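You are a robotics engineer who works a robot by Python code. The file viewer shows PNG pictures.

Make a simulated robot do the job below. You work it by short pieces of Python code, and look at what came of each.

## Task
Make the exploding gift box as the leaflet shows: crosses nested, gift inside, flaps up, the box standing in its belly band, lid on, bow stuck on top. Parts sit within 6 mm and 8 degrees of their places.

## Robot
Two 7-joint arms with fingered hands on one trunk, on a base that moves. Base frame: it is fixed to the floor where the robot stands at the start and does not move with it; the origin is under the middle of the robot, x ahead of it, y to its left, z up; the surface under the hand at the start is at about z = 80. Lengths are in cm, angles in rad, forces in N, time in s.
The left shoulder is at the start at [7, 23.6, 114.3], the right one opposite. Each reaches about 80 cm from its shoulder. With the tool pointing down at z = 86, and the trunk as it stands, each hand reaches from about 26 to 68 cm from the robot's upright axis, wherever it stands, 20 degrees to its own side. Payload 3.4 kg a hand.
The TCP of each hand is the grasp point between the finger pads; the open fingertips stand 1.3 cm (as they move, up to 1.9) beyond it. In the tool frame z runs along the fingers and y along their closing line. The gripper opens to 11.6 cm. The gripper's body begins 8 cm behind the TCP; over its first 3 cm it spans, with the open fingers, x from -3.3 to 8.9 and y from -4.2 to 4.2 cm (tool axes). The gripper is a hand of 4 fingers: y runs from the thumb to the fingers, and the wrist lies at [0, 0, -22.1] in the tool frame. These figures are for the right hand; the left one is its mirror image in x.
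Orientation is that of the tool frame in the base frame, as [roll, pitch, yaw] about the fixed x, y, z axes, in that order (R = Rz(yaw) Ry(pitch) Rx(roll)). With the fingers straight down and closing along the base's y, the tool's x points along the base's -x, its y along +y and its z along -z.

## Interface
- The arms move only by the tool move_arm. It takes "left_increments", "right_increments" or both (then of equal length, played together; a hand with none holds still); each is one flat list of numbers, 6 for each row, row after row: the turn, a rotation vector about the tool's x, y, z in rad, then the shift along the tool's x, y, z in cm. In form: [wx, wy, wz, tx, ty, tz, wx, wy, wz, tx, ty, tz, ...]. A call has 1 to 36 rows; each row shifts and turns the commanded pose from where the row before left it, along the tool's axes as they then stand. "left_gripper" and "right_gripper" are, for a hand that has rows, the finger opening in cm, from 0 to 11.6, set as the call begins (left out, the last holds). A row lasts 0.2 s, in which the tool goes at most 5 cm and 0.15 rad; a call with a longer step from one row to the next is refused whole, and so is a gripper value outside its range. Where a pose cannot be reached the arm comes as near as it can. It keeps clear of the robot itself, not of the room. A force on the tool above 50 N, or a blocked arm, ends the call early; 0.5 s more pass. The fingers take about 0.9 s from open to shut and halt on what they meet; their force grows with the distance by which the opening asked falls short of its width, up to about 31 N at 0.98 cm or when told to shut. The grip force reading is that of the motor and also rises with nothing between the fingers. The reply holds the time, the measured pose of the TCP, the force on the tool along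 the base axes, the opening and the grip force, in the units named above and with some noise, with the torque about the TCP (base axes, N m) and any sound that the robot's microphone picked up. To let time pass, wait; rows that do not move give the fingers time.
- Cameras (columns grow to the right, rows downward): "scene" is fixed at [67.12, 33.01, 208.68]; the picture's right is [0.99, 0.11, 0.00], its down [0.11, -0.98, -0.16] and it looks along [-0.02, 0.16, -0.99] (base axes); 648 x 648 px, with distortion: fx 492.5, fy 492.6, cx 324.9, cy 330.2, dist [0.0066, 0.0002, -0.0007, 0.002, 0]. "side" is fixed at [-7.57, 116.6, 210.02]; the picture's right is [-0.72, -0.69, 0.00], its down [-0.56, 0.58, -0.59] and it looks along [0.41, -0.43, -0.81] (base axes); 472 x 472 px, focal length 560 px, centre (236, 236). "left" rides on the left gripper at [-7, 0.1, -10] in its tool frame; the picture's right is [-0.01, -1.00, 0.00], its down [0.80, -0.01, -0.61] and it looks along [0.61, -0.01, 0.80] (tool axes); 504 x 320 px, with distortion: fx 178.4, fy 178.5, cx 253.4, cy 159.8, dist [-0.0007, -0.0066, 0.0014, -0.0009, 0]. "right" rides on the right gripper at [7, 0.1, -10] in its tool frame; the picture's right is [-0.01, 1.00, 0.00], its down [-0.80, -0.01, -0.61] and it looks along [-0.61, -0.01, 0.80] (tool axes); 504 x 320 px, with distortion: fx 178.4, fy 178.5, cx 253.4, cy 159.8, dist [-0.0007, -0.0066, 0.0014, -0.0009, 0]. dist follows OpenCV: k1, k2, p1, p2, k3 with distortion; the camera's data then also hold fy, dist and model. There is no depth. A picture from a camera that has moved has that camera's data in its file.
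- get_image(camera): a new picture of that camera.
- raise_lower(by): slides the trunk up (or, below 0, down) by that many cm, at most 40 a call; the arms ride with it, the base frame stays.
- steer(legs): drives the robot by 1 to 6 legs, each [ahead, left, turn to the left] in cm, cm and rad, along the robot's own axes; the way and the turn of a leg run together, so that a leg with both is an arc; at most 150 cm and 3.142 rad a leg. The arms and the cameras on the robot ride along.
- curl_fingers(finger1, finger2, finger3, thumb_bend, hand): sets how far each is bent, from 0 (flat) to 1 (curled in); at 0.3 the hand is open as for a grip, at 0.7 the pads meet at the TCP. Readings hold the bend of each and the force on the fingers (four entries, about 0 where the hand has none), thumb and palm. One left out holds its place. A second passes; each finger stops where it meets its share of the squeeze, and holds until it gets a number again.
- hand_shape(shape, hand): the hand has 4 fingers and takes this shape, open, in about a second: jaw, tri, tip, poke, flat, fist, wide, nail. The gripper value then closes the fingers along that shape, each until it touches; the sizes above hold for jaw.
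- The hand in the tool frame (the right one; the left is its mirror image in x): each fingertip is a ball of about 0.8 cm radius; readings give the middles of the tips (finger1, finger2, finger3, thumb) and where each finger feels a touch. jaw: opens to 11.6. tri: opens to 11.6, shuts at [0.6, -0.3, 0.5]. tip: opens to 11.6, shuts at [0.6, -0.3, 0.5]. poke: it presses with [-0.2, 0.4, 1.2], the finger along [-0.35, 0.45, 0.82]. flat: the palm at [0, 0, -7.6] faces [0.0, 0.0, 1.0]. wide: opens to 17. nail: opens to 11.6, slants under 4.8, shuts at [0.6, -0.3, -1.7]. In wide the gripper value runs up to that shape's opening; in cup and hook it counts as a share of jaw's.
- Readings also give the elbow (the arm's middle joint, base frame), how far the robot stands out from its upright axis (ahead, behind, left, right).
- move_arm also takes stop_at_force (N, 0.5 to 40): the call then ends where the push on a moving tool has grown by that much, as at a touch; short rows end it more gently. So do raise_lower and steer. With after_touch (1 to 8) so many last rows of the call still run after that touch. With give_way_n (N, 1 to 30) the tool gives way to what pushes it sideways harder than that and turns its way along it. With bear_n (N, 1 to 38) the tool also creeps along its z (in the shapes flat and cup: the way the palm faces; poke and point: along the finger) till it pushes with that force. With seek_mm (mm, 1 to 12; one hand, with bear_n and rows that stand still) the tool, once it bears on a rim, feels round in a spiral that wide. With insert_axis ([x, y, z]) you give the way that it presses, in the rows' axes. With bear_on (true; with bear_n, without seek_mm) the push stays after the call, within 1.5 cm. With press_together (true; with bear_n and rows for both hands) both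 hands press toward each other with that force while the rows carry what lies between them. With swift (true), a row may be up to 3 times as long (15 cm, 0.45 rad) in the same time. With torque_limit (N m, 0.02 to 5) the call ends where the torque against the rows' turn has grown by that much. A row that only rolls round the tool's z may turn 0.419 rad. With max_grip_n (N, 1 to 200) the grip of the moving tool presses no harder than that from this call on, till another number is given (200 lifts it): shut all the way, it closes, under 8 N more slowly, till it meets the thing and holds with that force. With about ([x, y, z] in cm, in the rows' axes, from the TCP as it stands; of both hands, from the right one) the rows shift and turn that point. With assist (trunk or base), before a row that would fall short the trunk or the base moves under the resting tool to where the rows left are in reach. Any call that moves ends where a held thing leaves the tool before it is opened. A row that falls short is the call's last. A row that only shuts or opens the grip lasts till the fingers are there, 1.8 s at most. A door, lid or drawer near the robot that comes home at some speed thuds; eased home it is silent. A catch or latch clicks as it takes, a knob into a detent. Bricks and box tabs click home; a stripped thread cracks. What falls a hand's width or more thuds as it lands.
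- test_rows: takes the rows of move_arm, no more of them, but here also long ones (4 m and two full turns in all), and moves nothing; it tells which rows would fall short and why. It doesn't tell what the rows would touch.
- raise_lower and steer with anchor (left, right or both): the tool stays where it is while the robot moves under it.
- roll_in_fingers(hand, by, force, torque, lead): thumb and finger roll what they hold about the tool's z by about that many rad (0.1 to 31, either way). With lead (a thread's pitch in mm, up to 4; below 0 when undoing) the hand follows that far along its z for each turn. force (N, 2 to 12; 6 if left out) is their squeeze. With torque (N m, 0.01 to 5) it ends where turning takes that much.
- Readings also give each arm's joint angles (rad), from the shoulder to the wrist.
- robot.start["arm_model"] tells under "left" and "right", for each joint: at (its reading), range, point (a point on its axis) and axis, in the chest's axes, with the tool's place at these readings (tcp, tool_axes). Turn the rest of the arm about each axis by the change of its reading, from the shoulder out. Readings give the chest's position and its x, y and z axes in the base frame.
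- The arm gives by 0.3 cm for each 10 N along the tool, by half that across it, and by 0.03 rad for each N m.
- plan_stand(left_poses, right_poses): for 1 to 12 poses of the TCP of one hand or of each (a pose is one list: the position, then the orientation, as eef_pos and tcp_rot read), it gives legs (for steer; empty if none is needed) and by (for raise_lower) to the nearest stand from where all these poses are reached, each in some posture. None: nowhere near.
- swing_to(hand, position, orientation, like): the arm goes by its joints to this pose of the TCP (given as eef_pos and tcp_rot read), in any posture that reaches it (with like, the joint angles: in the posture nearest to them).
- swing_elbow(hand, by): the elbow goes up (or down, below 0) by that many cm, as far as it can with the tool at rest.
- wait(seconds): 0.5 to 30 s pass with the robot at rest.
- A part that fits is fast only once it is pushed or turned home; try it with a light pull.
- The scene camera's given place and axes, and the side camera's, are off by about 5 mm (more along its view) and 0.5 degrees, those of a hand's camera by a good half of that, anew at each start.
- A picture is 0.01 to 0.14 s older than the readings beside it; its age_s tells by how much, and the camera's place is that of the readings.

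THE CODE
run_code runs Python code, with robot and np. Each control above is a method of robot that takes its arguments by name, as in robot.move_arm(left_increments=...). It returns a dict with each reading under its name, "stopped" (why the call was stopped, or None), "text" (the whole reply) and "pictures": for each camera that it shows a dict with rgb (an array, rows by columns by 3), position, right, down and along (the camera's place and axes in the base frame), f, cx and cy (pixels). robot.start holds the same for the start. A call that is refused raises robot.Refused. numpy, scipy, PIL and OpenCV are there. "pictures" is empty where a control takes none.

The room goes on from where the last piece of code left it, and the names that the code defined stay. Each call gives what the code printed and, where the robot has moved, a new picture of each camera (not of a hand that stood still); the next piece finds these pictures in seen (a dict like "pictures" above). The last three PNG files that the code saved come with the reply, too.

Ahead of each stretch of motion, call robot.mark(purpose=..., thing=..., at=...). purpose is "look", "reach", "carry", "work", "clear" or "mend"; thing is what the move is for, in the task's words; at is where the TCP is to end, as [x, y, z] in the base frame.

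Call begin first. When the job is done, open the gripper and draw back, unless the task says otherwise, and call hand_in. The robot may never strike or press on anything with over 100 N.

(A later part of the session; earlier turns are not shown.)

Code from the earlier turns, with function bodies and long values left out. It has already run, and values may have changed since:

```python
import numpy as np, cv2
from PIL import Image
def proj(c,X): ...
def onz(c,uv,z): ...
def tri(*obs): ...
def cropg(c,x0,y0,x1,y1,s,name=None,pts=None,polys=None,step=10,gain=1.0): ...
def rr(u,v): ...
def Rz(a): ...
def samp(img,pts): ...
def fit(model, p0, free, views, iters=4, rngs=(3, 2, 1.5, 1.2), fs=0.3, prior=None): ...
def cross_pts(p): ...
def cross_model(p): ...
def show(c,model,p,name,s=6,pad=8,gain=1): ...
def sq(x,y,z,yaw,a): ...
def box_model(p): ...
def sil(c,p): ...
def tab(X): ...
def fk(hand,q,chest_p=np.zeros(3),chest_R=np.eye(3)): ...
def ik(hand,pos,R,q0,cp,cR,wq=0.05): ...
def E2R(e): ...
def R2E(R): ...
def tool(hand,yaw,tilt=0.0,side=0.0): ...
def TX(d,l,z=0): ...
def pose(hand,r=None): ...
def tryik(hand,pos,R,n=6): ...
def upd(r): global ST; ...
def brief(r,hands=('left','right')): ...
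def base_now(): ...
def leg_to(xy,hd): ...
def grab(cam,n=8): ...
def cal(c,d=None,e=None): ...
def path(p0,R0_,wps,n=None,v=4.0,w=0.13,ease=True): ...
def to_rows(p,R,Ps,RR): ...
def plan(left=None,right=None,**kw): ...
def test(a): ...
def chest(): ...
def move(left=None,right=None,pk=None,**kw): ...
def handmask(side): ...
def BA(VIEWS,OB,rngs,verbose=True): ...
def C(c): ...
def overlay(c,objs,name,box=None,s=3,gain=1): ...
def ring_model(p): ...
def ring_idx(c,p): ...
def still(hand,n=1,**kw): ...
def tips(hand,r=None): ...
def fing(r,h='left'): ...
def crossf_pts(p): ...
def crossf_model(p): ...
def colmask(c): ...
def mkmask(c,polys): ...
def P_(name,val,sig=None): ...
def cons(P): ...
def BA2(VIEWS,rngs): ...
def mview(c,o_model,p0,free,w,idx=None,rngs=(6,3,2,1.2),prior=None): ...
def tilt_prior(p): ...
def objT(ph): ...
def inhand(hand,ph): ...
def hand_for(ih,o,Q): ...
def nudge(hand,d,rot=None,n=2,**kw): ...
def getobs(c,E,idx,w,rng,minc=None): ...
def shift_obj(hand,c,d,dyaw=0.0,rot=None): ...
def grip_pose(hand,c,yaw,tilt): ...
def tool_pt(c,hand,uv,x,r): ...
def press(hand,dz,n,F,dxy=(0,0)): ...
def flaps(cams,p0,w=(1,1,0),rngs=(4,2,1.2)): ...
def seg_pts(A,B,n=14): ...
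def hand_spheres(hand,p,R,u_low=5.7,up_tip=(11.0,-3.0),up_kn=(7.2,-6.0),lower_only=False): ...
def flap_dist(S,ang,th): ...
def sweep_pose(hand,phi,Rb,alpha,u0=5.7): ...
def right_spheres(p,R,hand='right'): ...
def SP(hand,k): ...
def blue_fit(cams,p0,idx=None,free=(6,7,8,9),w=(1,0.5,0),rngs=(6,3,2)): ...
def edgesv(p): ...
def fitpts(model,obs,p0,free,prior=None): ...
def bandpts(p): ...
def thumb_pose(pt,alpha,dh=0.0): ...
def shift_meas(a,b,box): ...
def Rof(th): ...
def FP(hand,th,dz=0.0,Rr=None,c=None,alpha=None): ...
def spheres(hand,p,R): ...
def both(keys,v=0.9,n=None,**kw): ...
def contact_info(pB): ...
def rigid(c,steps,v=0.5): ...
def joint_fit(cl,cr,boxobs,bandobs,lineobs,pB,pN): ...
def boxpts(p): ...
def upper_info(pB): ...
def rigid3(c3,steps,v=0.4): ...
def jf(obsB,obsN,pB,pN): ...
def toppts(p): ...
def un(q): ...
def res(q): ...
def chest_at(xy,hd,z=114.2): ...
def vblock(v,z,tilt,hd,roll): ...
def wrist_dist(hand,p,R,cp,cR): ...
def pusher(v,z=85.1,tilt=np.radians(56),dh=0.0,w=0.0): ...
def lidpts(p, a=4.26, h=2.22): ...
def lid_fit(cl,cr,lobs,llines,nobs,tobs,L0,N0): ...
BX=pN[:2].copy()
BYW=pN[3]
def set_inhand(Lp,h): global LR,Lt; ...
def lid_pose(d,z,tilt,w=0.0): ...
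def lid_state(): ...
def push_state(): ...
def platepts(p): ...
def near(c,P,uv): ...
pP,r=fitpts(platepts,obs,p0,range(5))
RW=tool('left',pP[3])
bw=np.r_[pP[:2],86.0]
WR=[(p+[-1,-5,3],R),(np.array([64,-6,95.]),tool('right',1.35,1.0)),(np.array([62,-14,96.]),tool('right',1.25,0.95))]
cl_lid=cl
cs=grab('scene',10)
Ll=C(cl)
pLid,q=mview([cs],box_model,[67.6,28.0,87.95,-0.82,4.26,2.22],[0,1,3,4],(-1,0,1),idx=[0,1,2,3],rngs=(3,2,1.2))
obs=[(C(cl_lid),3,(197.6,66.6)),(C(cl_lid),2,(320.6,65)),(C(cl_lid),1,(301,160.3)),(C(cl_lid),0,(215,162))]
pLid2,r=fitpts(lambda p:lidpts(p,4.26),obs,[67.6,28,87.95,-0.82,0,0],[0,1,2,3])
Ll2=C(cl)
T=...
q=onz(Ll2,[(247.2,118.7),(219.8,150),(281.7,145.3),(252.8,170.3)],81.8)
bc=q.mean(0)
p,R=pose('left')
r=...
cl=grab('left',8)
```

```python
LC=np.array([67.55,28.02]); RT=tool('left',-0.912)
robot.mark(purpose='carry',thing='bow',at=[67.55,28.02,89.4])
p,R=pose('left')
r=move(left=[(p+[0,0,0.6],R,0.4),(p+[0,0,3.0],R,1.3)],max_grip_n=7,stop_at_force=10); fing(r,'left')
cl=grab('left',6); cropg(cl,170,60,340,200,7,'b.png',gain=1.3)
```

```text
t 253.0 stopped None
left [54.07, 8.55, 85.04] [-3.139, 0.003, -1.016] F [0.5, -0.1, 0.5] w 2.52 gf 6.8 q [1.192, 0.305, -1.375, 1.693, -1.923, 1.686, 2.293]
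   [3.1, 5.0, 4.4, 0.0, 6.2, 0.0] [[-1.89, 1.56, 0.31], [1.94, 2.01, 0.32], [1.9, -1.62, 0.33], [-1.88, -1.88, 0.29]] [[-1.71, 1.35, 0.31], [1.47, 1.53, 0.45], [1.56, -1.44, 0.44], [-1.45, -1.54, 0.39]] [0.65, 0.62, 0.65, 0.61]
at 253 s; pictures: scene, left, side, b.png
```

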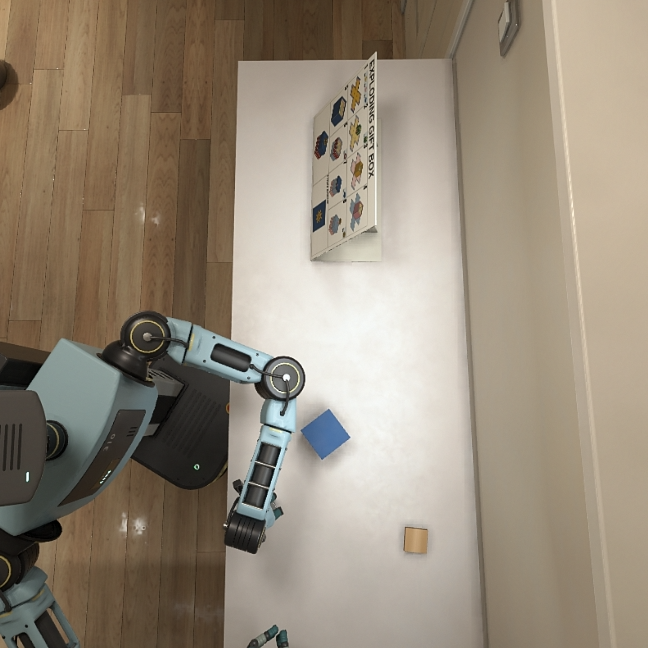

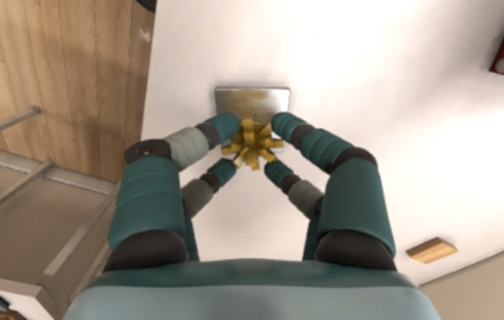

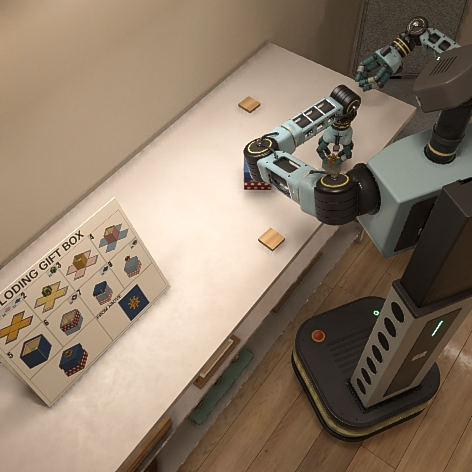

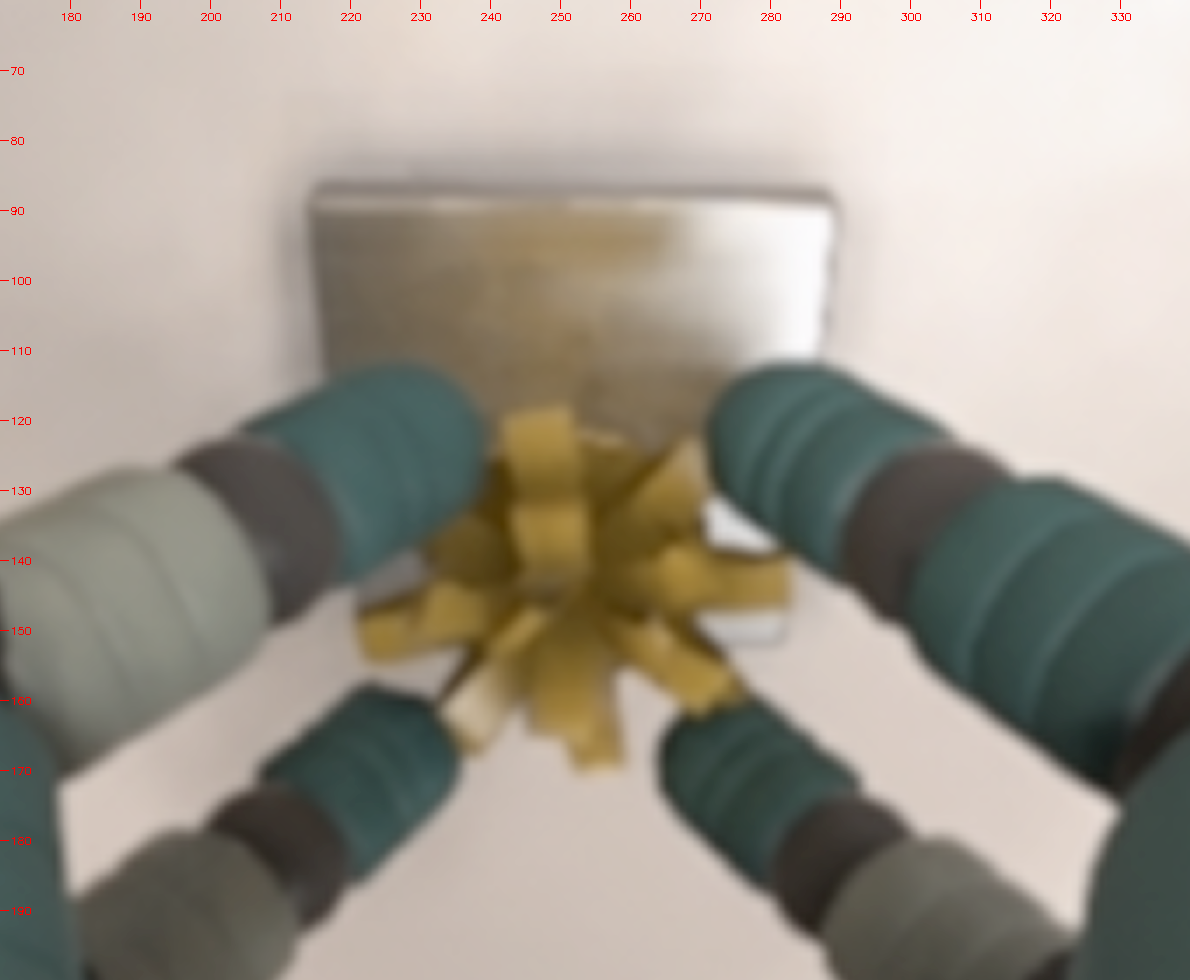

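```python
p,R=pose('left'); Ll=C(cl)
q=onz(Ll,[(246.8,118.3),(221,151.5),(283,143),(255.3,170)],p[2]-0.32); off=R.T@(q.mean(0)-p)
yb=0.5*(np.arctan2(*(q[3]-q[0])[1::-1])+np.arctan2(*(q[2]-q[1])[1::-1])-np.pi/2); print(np.round(off,2),yb)
RT=tool('left',-1.016+(-0.807-yb))
r=move(left=[(p+[2,3,5],R),(np.r_[LC,92.5]+[-3,-4.5,0],RT),(np.r_[LC,91.3],RT,2.5),(np.r_[LC,90.2],RT,1)]); fing(r,'left')
cl=grab('left',10); overlay(cl,[(box_model,[*LC,88.0,-0.807,4.27,2.22])],'b.png',(150,40,360,215),6,gain=1.3)
```

```text
[ 0.09 -0.03  0.32] -0.8551874766114979
t 256.4 stopped None
left [67.76, 28.18, 90.21] [3.14, 0.001, -0.965] F [-0.2, 0.5, 0.8] w 2.61 gf 4.6 q [1.194, 0.944, -1.168, 1.834, -1.758, 1.71, 1.848]
   [3.5, 6.5, 4.5, 0.0, 6.5, 0.0] [[-1.89, 1.56, 0.31], [1.94, 2.01, 0.32], [1.9, -1.62, 0.33], [-1.88, -1.88, 0.29]] [[-1.57, 1.42, 0.29], [1.41, 1.66, 0.4], [1.61, -1.22, 0.45], [-1.55, -1.57, 0.44]] [0.65, 0.62, 0.65, 0.61]
at 256 s; pictures: scene, left, side, b.png
```

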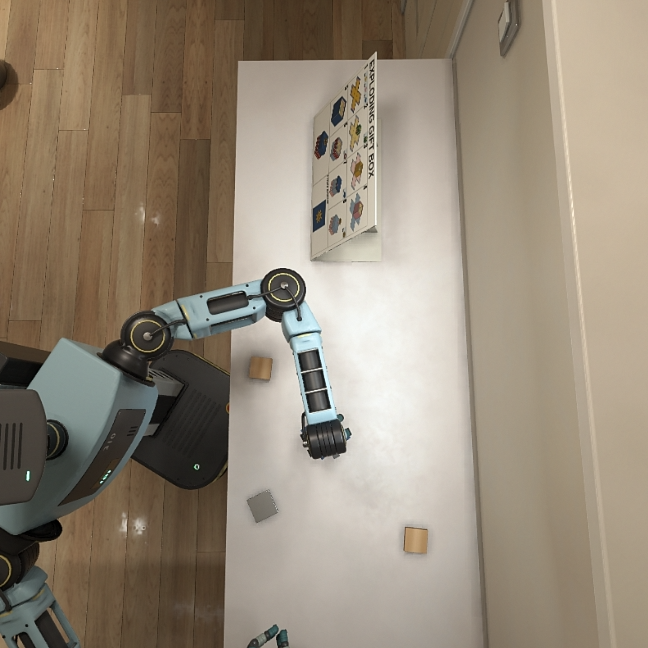

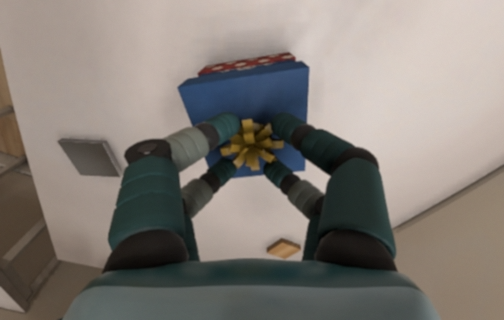

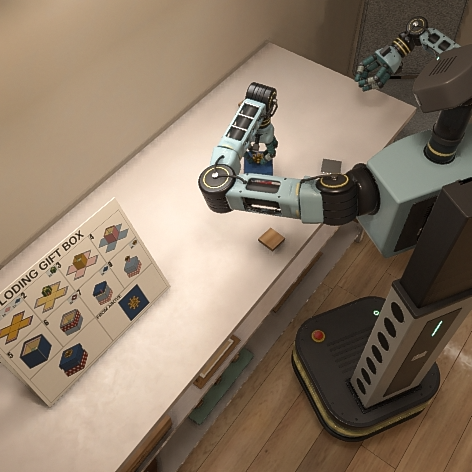

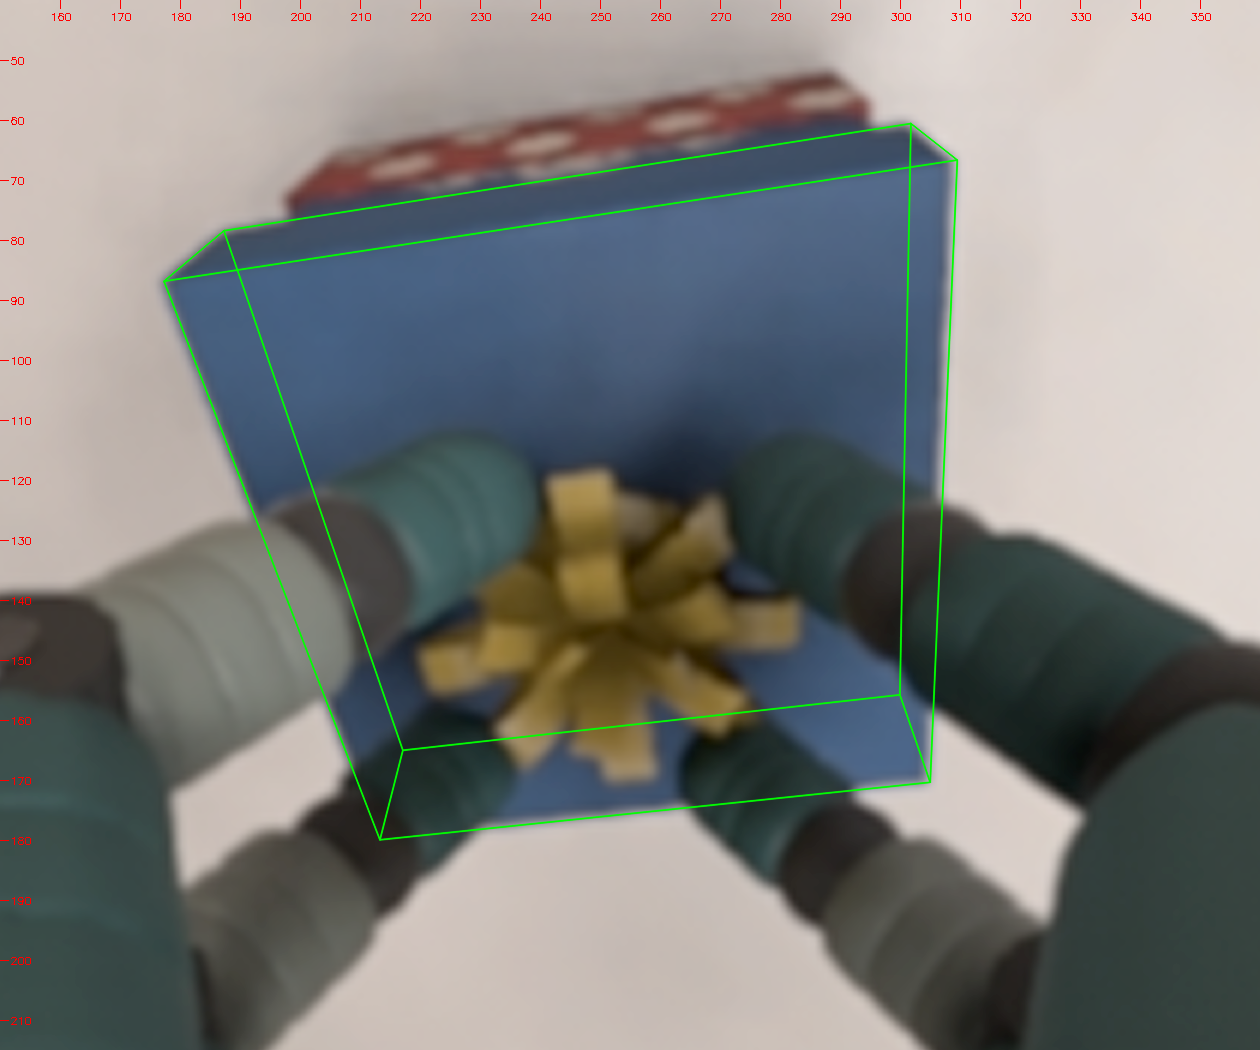

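```python
p,R=pose('left')
r=move(left=[(np.r_[LC,89.75]+[-0.02,0.02,0],R)],pk=dict(n=2),stop_at_force=3)
p,R=pose('left'); print('off',p[:2]-LC)
robot.mark(purpose='work',thing='bow, pressed onto the lid',at=[67.55,28.02,89.35])
d=LC-p[:2]; d=d if np.linalg.norm(d)>0.12 else d*0
r=move(left=[(p+[d[0],d[1],-0.1],R,0.1),(p+[d[0],d[1],-0.7],R,0.15)],stop_at_force=3); fing(r,'left')
r=still('left',10,bear_n=10); fing(r,'left'); print(r['text'][:900])
cl=grab('left',8); overlay(cl,[(box_model,[*LC,88.0,-0.807,4.27,2.22])],'b.png',(150,40,360,215),6,gain=1.3)
```

```text
t 257.4 stopped None
left [67.27, 28.06, 89.69] [3.14, 0.001, -0.965] F [0.5, -0.6, 0.4] w 2.59 gf 5.5 q [1.185, 0.939, -1.173, 1.841, -1.766, 1.703, 1.859]
off [-0.28  0.04]
t 259.7 stopped stopped in row 9 (left hand): the force on the tool changed by as much as was asked; the commanded pose now lies on the row's line, as far along as the tool got
left [67.71, 27.89, 89.21] [-3.142, -0.001, -0.965] F [0.0, -0.1, -0.4] w 2.61 gf 5.6 q [1.18, 0.935, -1.176, 1.831, -1.775, 1.695, 1.85]
   [3.2, 5.5, 3.9, 0.0, 5.5, 0.0] [[-1.89, 1.56, 0.31], [1.94, 2.01, 0.32], [1.81, -1.63, 0.33], [-1.88, -1.88, 0.29]] [[-1.55, 1.33, 0.29], [1.49, 1.48, 0.42], [1.72, -1.44, 0.37], [-1.48, -1.47, 0.39]] [0.65, 0.62, 0.65, 0.61]
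t 262.3 stopped None
left [67.63, 27.9, 89.32] [3.139, 0.0, -0.967] F [-0.2, 1.0, 8.9] w 2.66 gf 6.8 q [1.178, 0.932, -1.178, 1.822, -1.777, 1.693, 1.845]
   [4.3, 8.1, 4.2, 0.0, 11.2, 0.0] [[-1.91, 1.68, 0.37], [1.84, 2.0, 0.28], [1.81, -1.63, 0.33], [-1.9, -1.94, 0.22]] [[-1.73, 1.58, 0.36], [1.5, 1.66, 0.49], [1.46, -1.26, 0.35], [-1.53, -1.77, 0.81]] [0.65, 0.62, 0.65, 0.61]
clock: 262.3
left_eef_pos: [67.63, 27.9, 89.32]
left_tcp_rot: [3.139, 0.0, -0.967]
left_force: [-0.2, 1.0, 8.9]
left_mean force: [-0.19, 0.18, 8.52]
left_torque: [0.08, -0.06, -0.03]
left_grip_width: 2.66
left_gripper_force: 6.8
left_shape: jaw
left_bend: [0.65, 0.62, 0.65, 0.61]
left_finger forces: [4.3, 8.1, 4.2, 0.0, 11.2, 0.0]
left_fingertips: [[-1.91, 1.68, 0.37], [1.84, 2.0, 0.28], [1.81, -1.63, 0.33], [-1.9, -1.94, 0.22]]
left_touch: [[-1.73, 1.58, 0.36], [1.5, 1.66, 0.49], [1.46, -1.26, 0.35], [-1.53, -1.77, 0.81]]
left_joint angles: [1.178, 0.932, -1.178, 1.822, -1.777, 1.693, 1.845]
left_elbow: [55.14, 55.57, 108.15]
right_eef_pos: [61.94, -14.12, 95.82]
right_tcp_rot: [-3.141, 0.948, -1.893]
right_force: [0.1, 0.0, 0.0]
right_mean force: [-0.06, -0.1, 0.06]
right_torque: [0.0, 0.0, -0.02]
right_grip_width: 0.42
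right_gripper_force: 0.0
right_shape: jaw
right_bend: [0.69, 0.69,
at 262 s; pictures: scene, left, side, b.png
```

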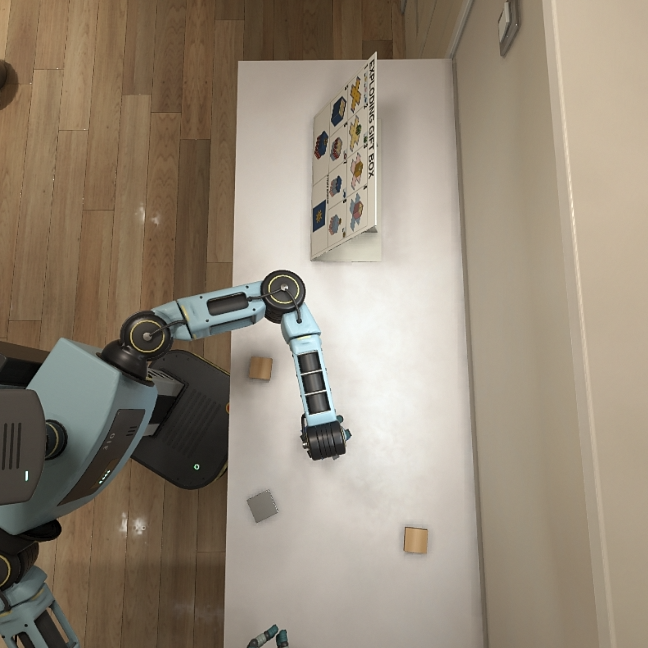

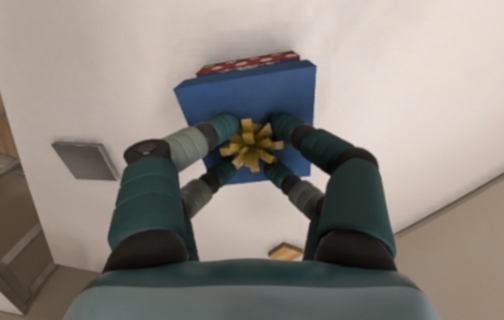

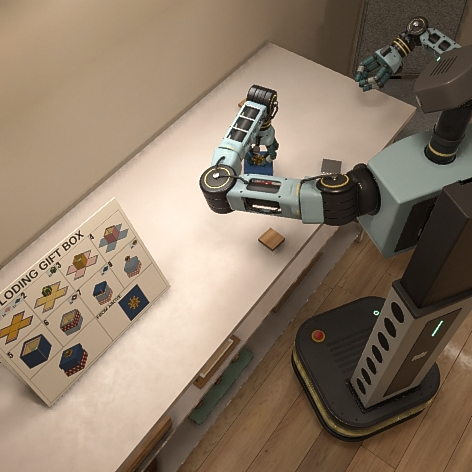

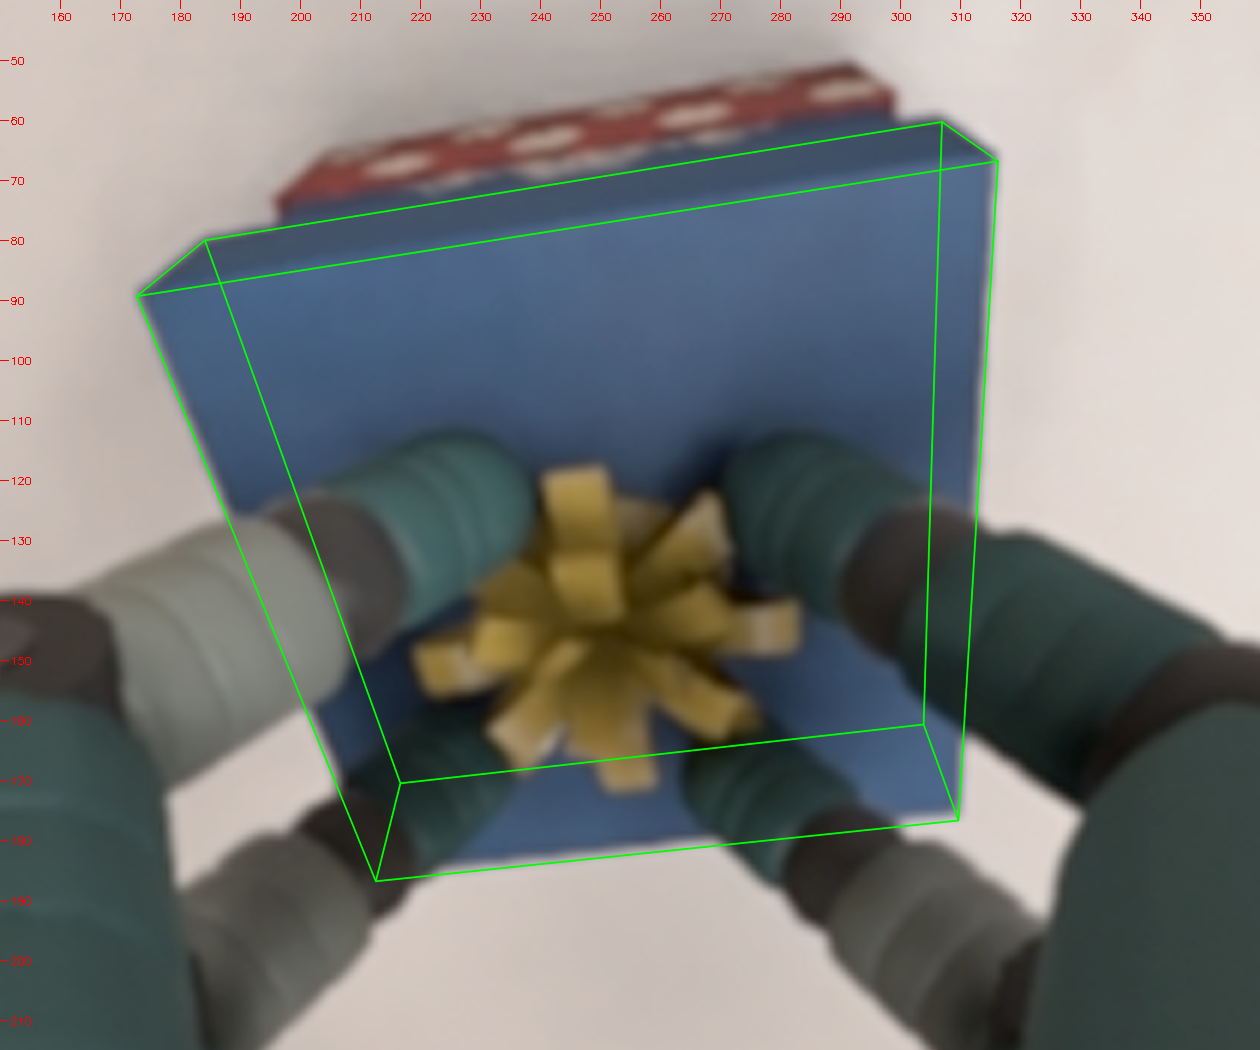

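```python
ref=cl; refr=grab('right',8); refd=grab('side',8); z0=pose('left')[0][2]
r=nudge('left',[0,0,0.62],n=4); r=still('left',3); fing(r,'left'); print('rose',pose('left')[0][2]-z0,r.get('left_mean force'))
cl=grab('left',8); cr=grab('right',8)
def lidfit(c,pts):
    return fitpts(lambda p:lidpts(p,4.26),[(C(c),i,uv) for i,uv in pts],[67.55,28,87.95,-0.81,0,0],[0,1,2,3])
print('lid edge shift in hand cam',shift_meas(ref,cl,(165,75,200,110)),shift_meas(ref,cl,(295,55,325,95)),'bow',shift_meas(ref,cl,(238,125,268,165)))
a=cropg(ref,150,40,360,215,4,gain=1.3); b=cropg(cl,150,40,360,215,4,gain=1.3); Image.fromarray(np.hstack([a,b])).save('b.png')
a=cropg(refr,250,85,320,135,10,gain=1.8); b=cropg(cr,250,85,320,135,10,gain=1.8); Image.fromarray(np.hstack([a,b])).save('a.png')
```

```text
t 263.7 stopped None
left [67.65, 28.02, 89.4] [3.139, 0.0, -0.967] F [0.1, -0.4, 0.6] w 2.66 gf 5.4 q [1.18, 0.935, -1.175, 1.829, -1.773, 1.698, 1.848]
t 264.9 stopped None
left [67.65, 28.02, 89.4] [3.139, 0.0, -0.967] F [-0.1, 0.5, 0.6] w 2.63 gf 4.8 q [1.18, 0.935, -1.175, 1.829, -1.773, 1.698, 1.848]
   [2.4, 4.9, 2.9, 0.0, 4.7, 0.0] [[-1.91, 1.68, 0.37], [1.92, 2.02, 0.41], [1.89, -1.68, 0.39], [-1.87, -1.89, 0.33]] [[-1.52, 1.47, 0.35], [1.49, 1.6, 0.43], [1.51, -1.41, 0.37], [-1.52, -1.52, 0.38]] [0.64, 0.62, 0.64, 0.61]
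rose 0.0800000000000125 [-0.31, -0.07, 0.11]
lid edge shift in hand cam [ 0.11 -0.38  1.  ] [ 0.31 -0.2   1.  ] bow [ 0.54 -0.05  0.99]
at 265 s; pictures: scene, side, b.png, a.png
```

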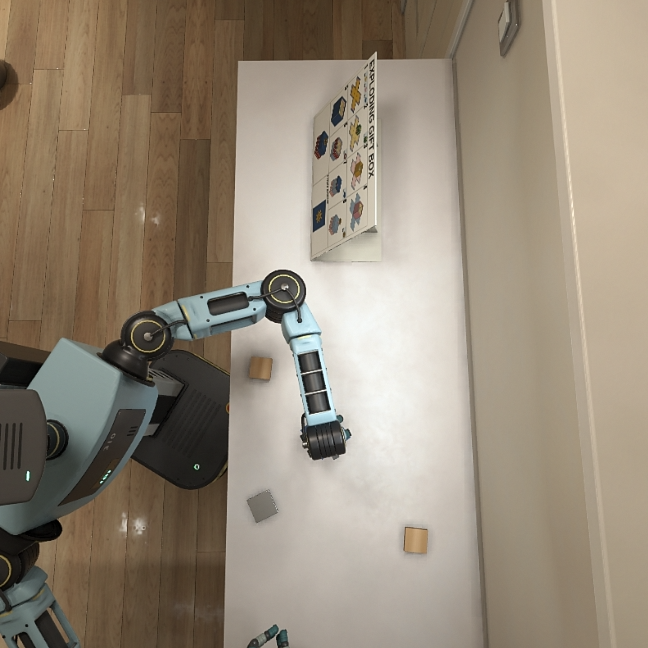

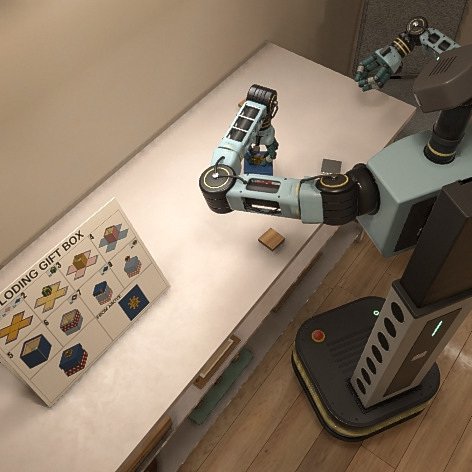

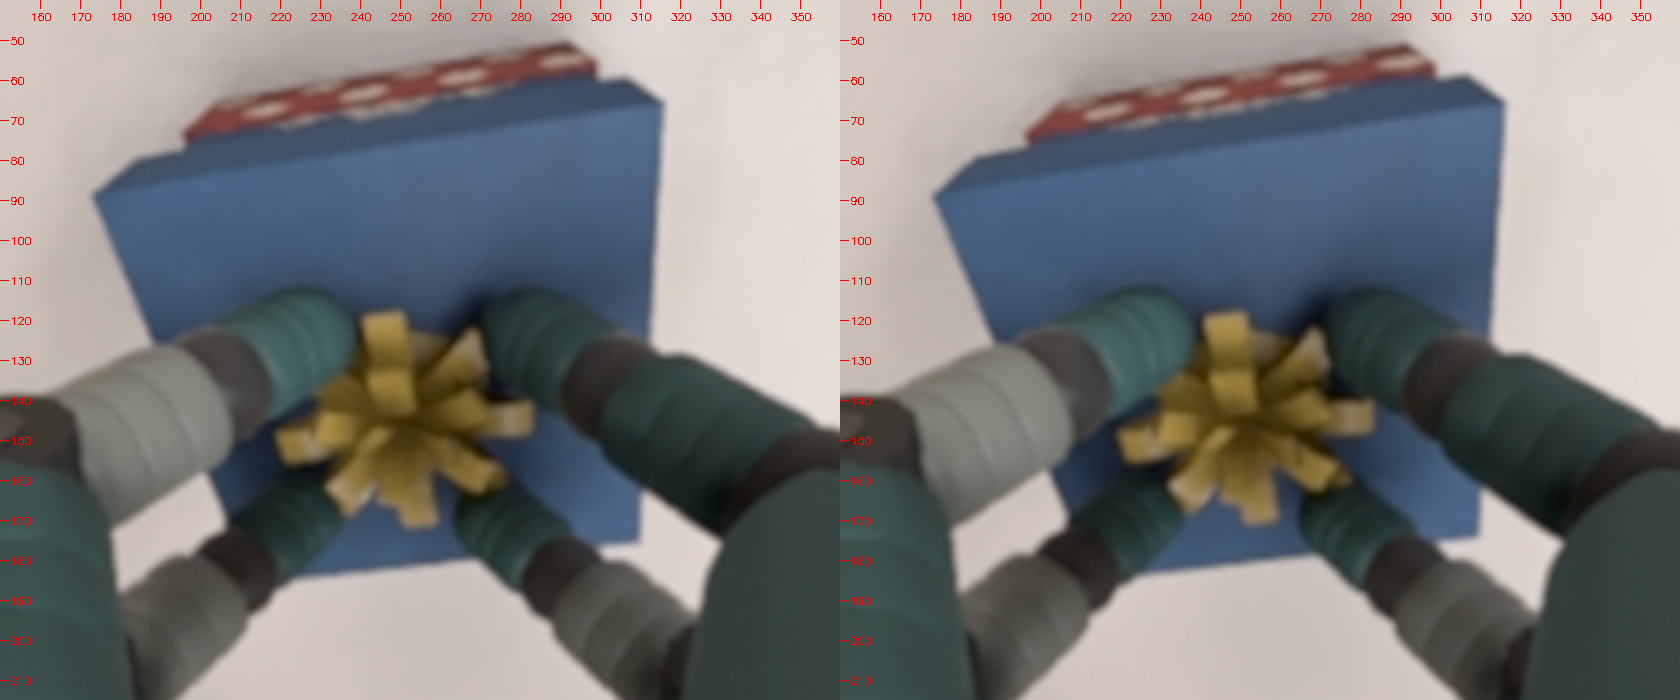

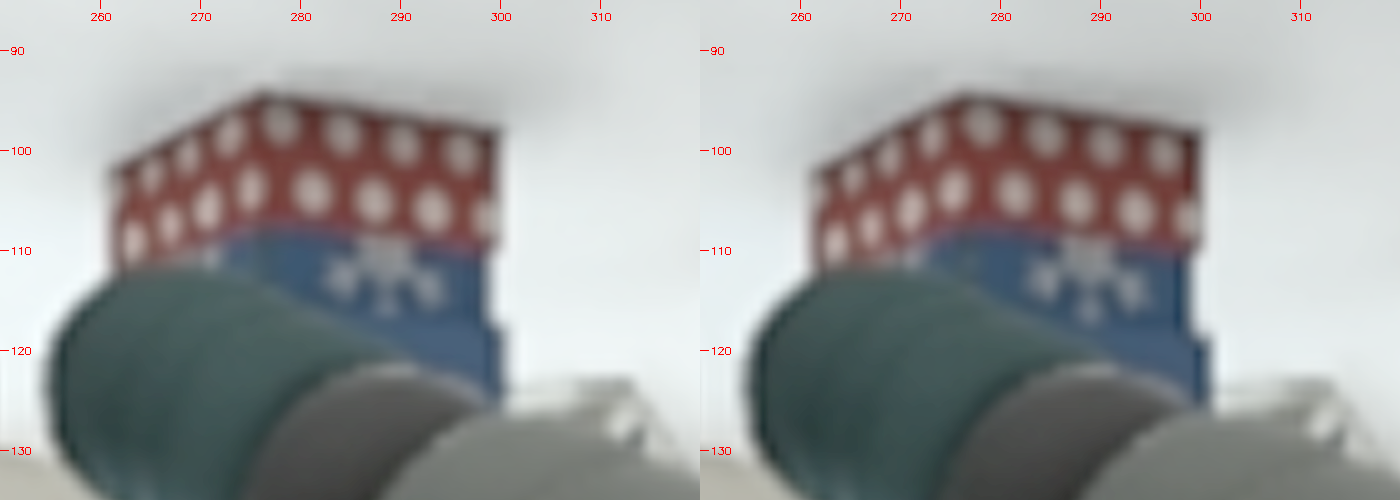

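```python
ref=cl; refr=cr; z0=pose('left')[0][2]
r=nudge('left',[0,0,0.35],n=3); fing(r,'left'); print('rose',pose('left')[0][2]-z0)
cl=grab('left',8); cr=grab('right',8)
print('lid edge shift in hand cam',shift_meas(ref,cl,(165,75,200,110)),shift_meas(ref,cl,(300,55,325,95)),'bow',shift_meas(ref,cl,(238,125,268,165)))
dz=pose('left')[0][2]-z0
for k,P in enumerate(lidpts(np.array([67.55,28.02,87.95,-0.807,0,0]))[:4]): print('if left behind, corner',k,np.round(proj(C(cl),P)[0]-proj(C(ref),P)[0],2))
a=cropg(ref,150,40,360,215,4,gain=1.3); b=cropg(cl,150,40,360,215,4,gain=1.3); Image.fromarray(np.hstack([a,b])).save('b.png')
a=cropg(refr,250,85,320,135,10,gain=1.8); b=cropg(cr,250,85,320,135,10,gain=1.8); Image.fromarray(np.hstack([a,b])).save('a.png')
```

```text
t 266.1 stopped None
left [67.63, 27.96, 89.82] [3.139, 0.0, -0.967] F [0.7, -0.3, -0.3] w 2.62 gf 4.4 q [1.185, 0.935, -1.171, 1.831, -1.768, 1.707, 1.85]
   [2.7, 4.7, 2.9, 0.1, 4.7, 0.0] [[-1.91, 1.68, 0.37], [1.92, 2.02, 0.41], [1.89, -1.68, 0.39], [-1.87, -1.89, 0.33]] [[-1.77, 1.61, 0.36], [1.51, 1.6, 0.35], [1.55, -1.37, 0.47], [-1.56, -1.43, 0.45]] [0.64, 0.62, 0.64, 0.61]
rose 0.4199999999999875
lid edge shift in hand cam [-0.29 -0.04  1.  ] [-0.12 -0.28  1.  ] bow [ 0.09 -0.02  1.  ]
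if left behind, corner 0 [ 1.38 -3.77]
if left behind, corner 1 [ 0.02 -3.56]
if left behind, corner 2 [ 0.05 -2.95]
if left behind, corner 3 [ 3.07 -3.53]
at 266 s; pictures: scene, left, side, b.png, a.png
```

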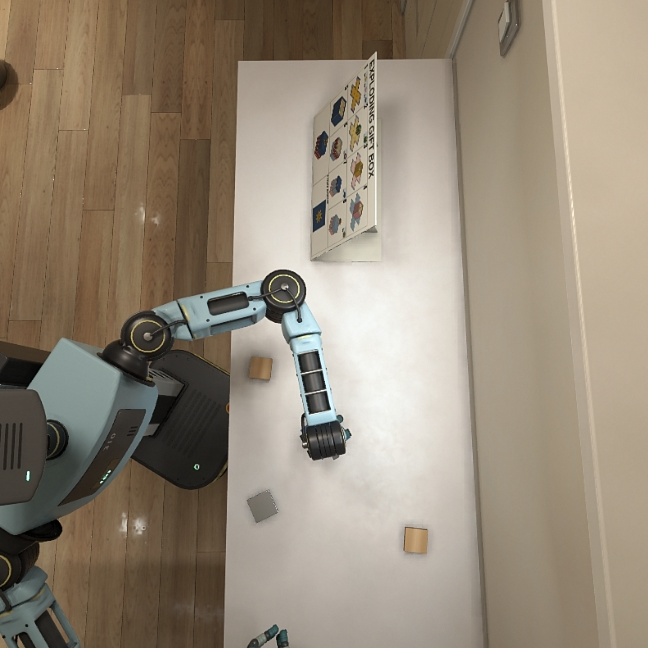

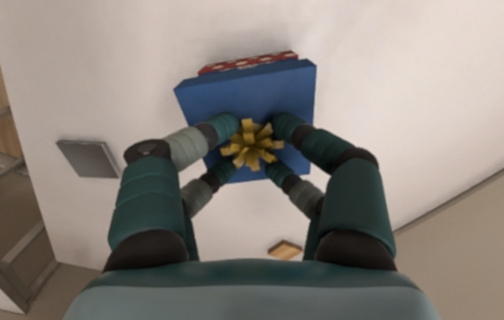

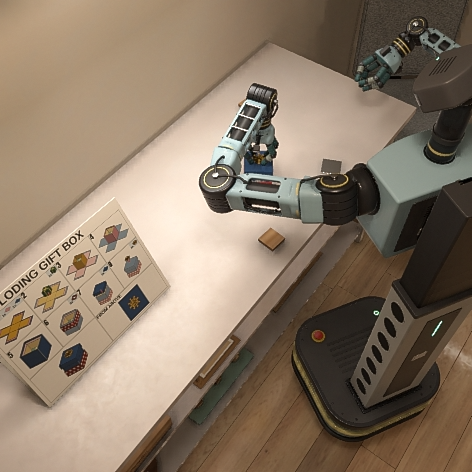

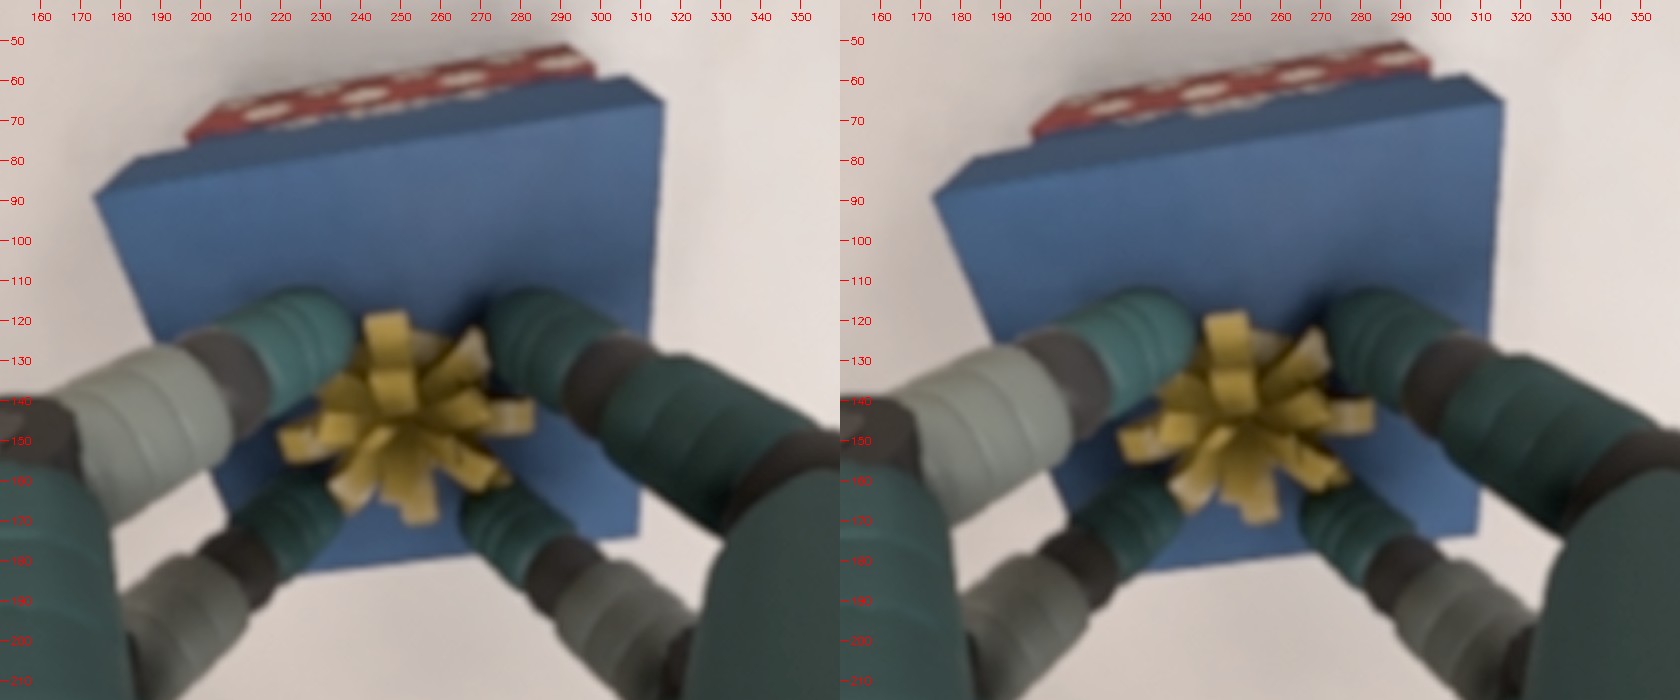

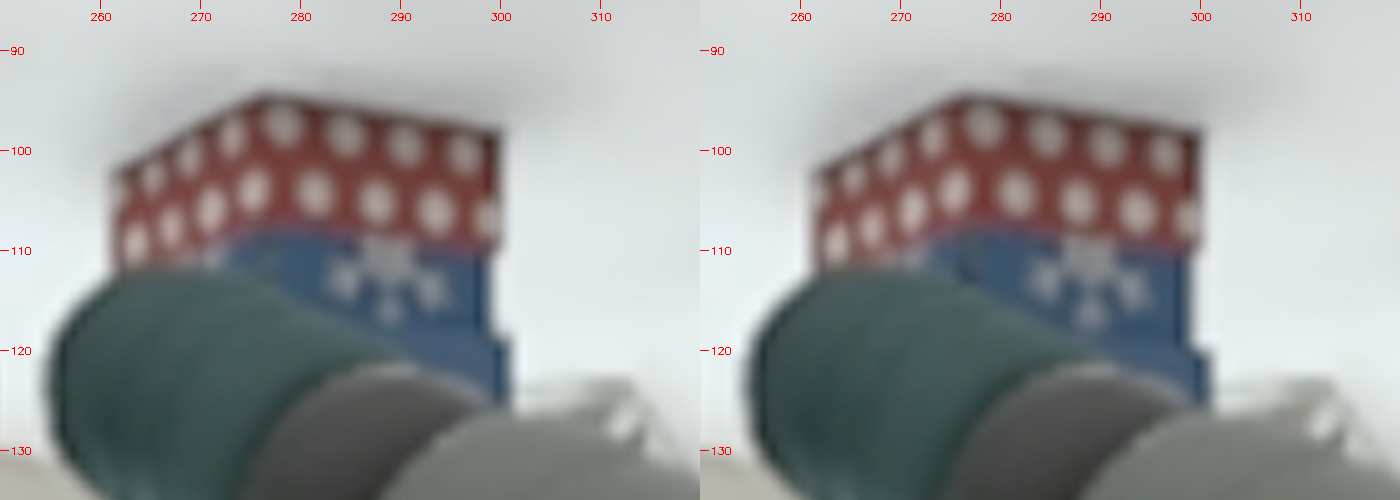

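```python
robot.mark(purpose='work',thing='lid, pressed home',at=[67.6,28.0,89.3])
r=nudge('left',[-0.03,0.03,-0.85],n=6,stop_at_force=4); fing(r,'left')
p,R=pose('left'); print(p)
robot.mark(purpose='clear',thing='finished gift box',at=[62.0,38.0,103.0])
r=move(left=[(p+[0,0,0.03],R,0.012),(p+[0,0,2.0],R,1.0),(p+[0,0.3,5.0],R,2)],left_gripper=6.0); fing(r,'left')
cl=grab('left',12); cl_fin=cl; overlay(cl,[(box_model,[*LC,88.0,-0.807,4.27,2.22])],'b.png',(160,20,350,180),7,gain=1.3)
```

```text
t 268.0 stopped stopped in row 6 (left hand): the force on the tool changed by as much as was asked; the commanded pose now lies on the row's line, as far along as the tool got
left [67.68, 27.96, 89.19] [3.141, 0.0, -0.967] F [0.4, 0.6, 1.9] w 2.63 gf 6.9 q [1.176, 0.935, -1.176, 1.831, -1.778, 1.695, 1.848]
   [3.7, 6.7, 4.6, 0.0, 8.0, 0.0] [[-1.91, 1.68, 0.37], [1.92, 2.02, 0.41], [1.94, -1.63, 0.26], [-1.87, -1.89, 0.33]] [[-1.62, 1.46, 0.3], [1.53, 1.55, 0.35], [1.47, -1.35, 0.27], [-1.48, -1.62, 0.61]] [0.65, 0.62, 0.65, 0.61]
[67.68 27.96 89.19]
t 271.1 stopped None
left [67.52, 28.19, 94.07] [3.139, 0.0, -0.967] F [0.0, 0.2, -0.1] w 6.03 gf 0.1 q [1.255, 0.937, -1.121, 1.84, -1.703, 1.799, 1.859]
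   [0.0, 0.0, 0.0, 0.0, 0.0, 0.0] [[-1.86, 3.8, 0.58], [1.89, 3.76, 0.45], [1.93, -3.78, 0.48], [-1.83, -3.79, 0.58]] None [0.49, 0.49, 0.49, 0.49]
at 271 s; pictures: scene, left, side, b.png
```

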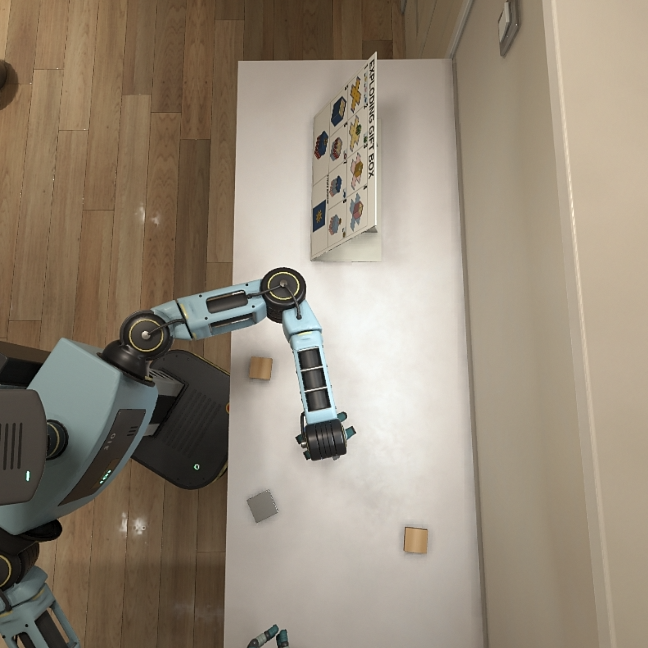

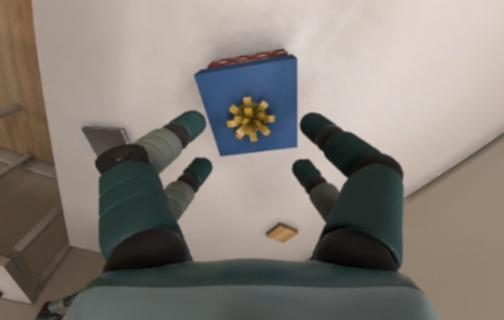

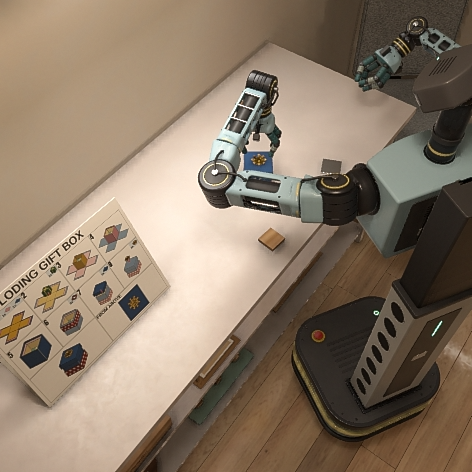

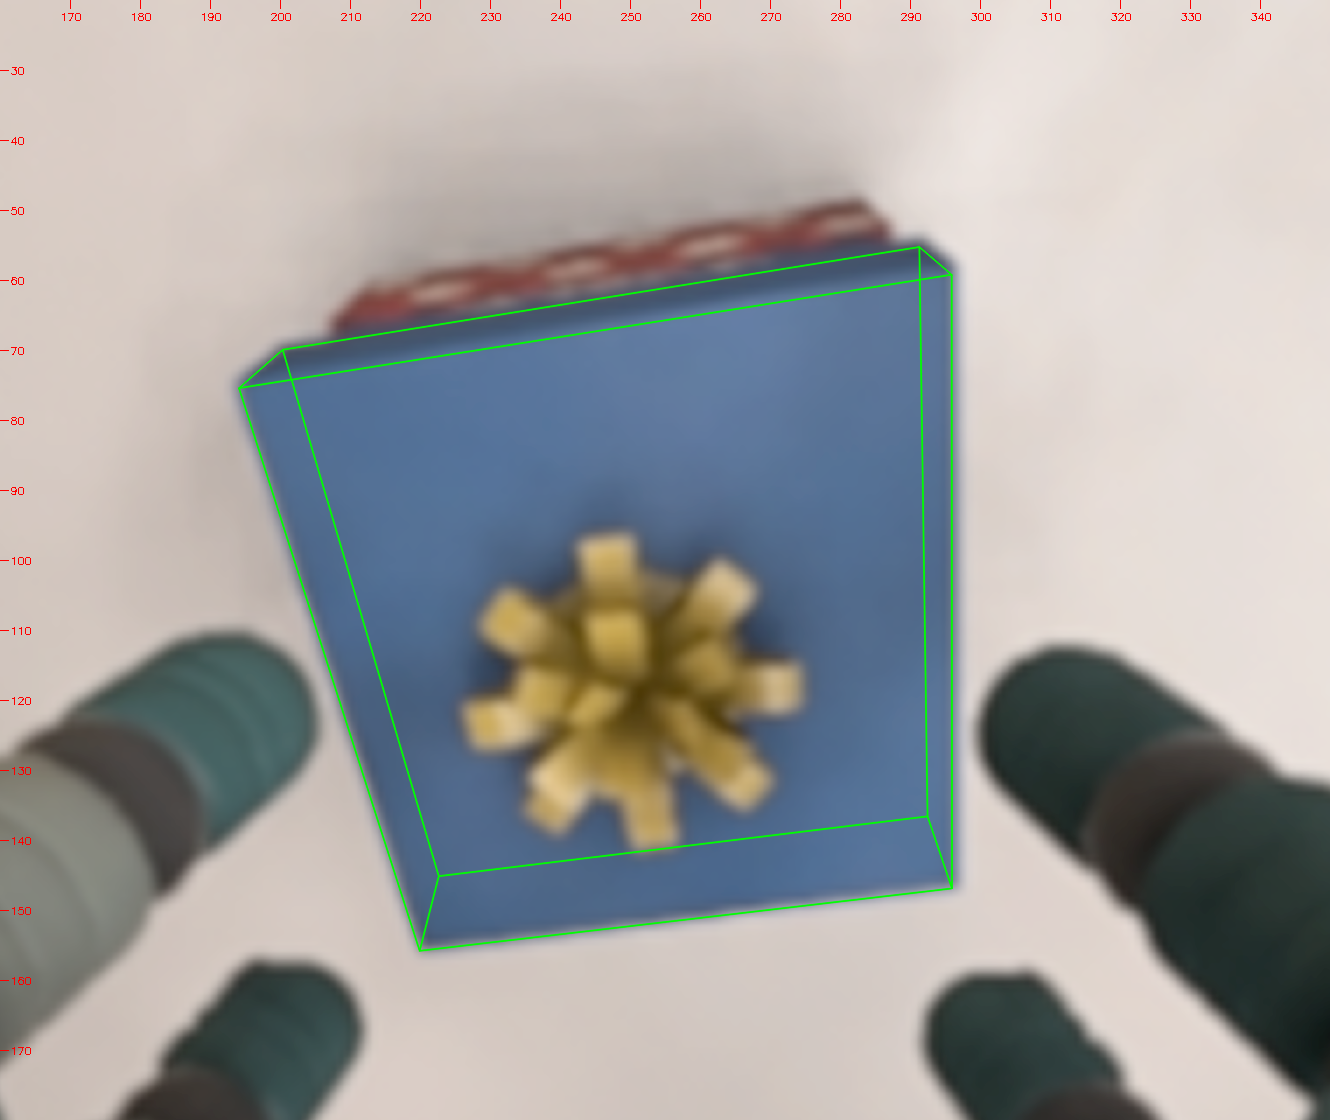

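```python
p,R=pose('left'); tg=np.array([57.0,33.0,102.0])
robot.mark(purpose='clear',thing='finished gift box',at=[float(x) for x in tg])
WL=[(p+[-2.5,1.2,4],tool('left',-0.95,0.1)),(tg,tool('left',-0.8,0.4))]
a=plan(left=WL); n=len(a['left_increments']); a['right_increments']=[0.0]*n
r=upd(robot.move_arm(**a,left_gripper=8.0,right_gripper=8.0)); brief(r)
cs=grab('scene',16); cd=grab('side',12); cr=grab('right',16); cl=grab('left',12)
pLid,q=mview([cs],box_model,[67.55,28.02,88.0,-0.81,4.28,2.22],[0,1,3],(-1,0,1),idx=[0,1,2,3],rngs=(3,2,1.2)); print('lid',np.round(pLid,3),q)
im=cs['f32']; m=np.clip(im[...,0]-im[...,2]+25,0,60); m[:419]=0; m[449:]=0; m[:,:311]=0; m[:,341:]=0
yy,xx=np.mgrid[:648,:648]; c0=proj(C(cs),np.r_[pLid[:2],89.0])[0]; m[np.hypot(xx-c0[0],yy-c0[1])>13]=0
uv=[(m*xx).sum()/m.sum(),(m*yy).sum()/m.sum()]; b=onz(C(cs),[uv],89.0)[0]; print('bow - lid',np.round(b[:2]-pLid[:2],2))
M=[(box_model,pLid),(box_model,[*BX,83.48,BYW,4.18,3.39])]
Image.fromarray(np.hstack([cropg(cs,295,402,357,464,10,step=5),cropg(cd,228,135,290,197,10,step=5)])).save('a.png')
Image.fromarray(np.hstack([cropg(cr,250,85,320,145,10,gain=1.8),overlay(cr,M,None,(250,85,320,145),10,gain=1.8)])).save('b.png')
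Image.fromarray(np.hstack([cropg(cl,190,40,340,170,5,gain=1.3),overlay(cl,M,None,(190,40,340,170),5,gain=1.3)])).save('c.png')
```

```text
t 272.8 stopped None
left [57.86, 32.55, 102.1] [3.141, -0.372, -0.811] F [0.6, 0.2, -0.6] w 8.0 gf 0.2 q [1.227, 1.51, -0.843, 2.515, -1.487, 1.503, 2.183]
right [62.02, -13.89, 95.91] [3.14, 0.948, -1.893] F [0.1, 0.4, -0.5] w 7.99 gf 0.0 q [1.307, 0.668, -1.22, 0.908, -0.901, 1.487, 0.077]
lid [67.565 28.102 88.    -0.803  4.28   2.22 ] (100, 0.029)
bow - lid [-0.02 -0.2 ]
at 273 s; pictures: scene, right, left, side, a.png, b.png, c.png
```

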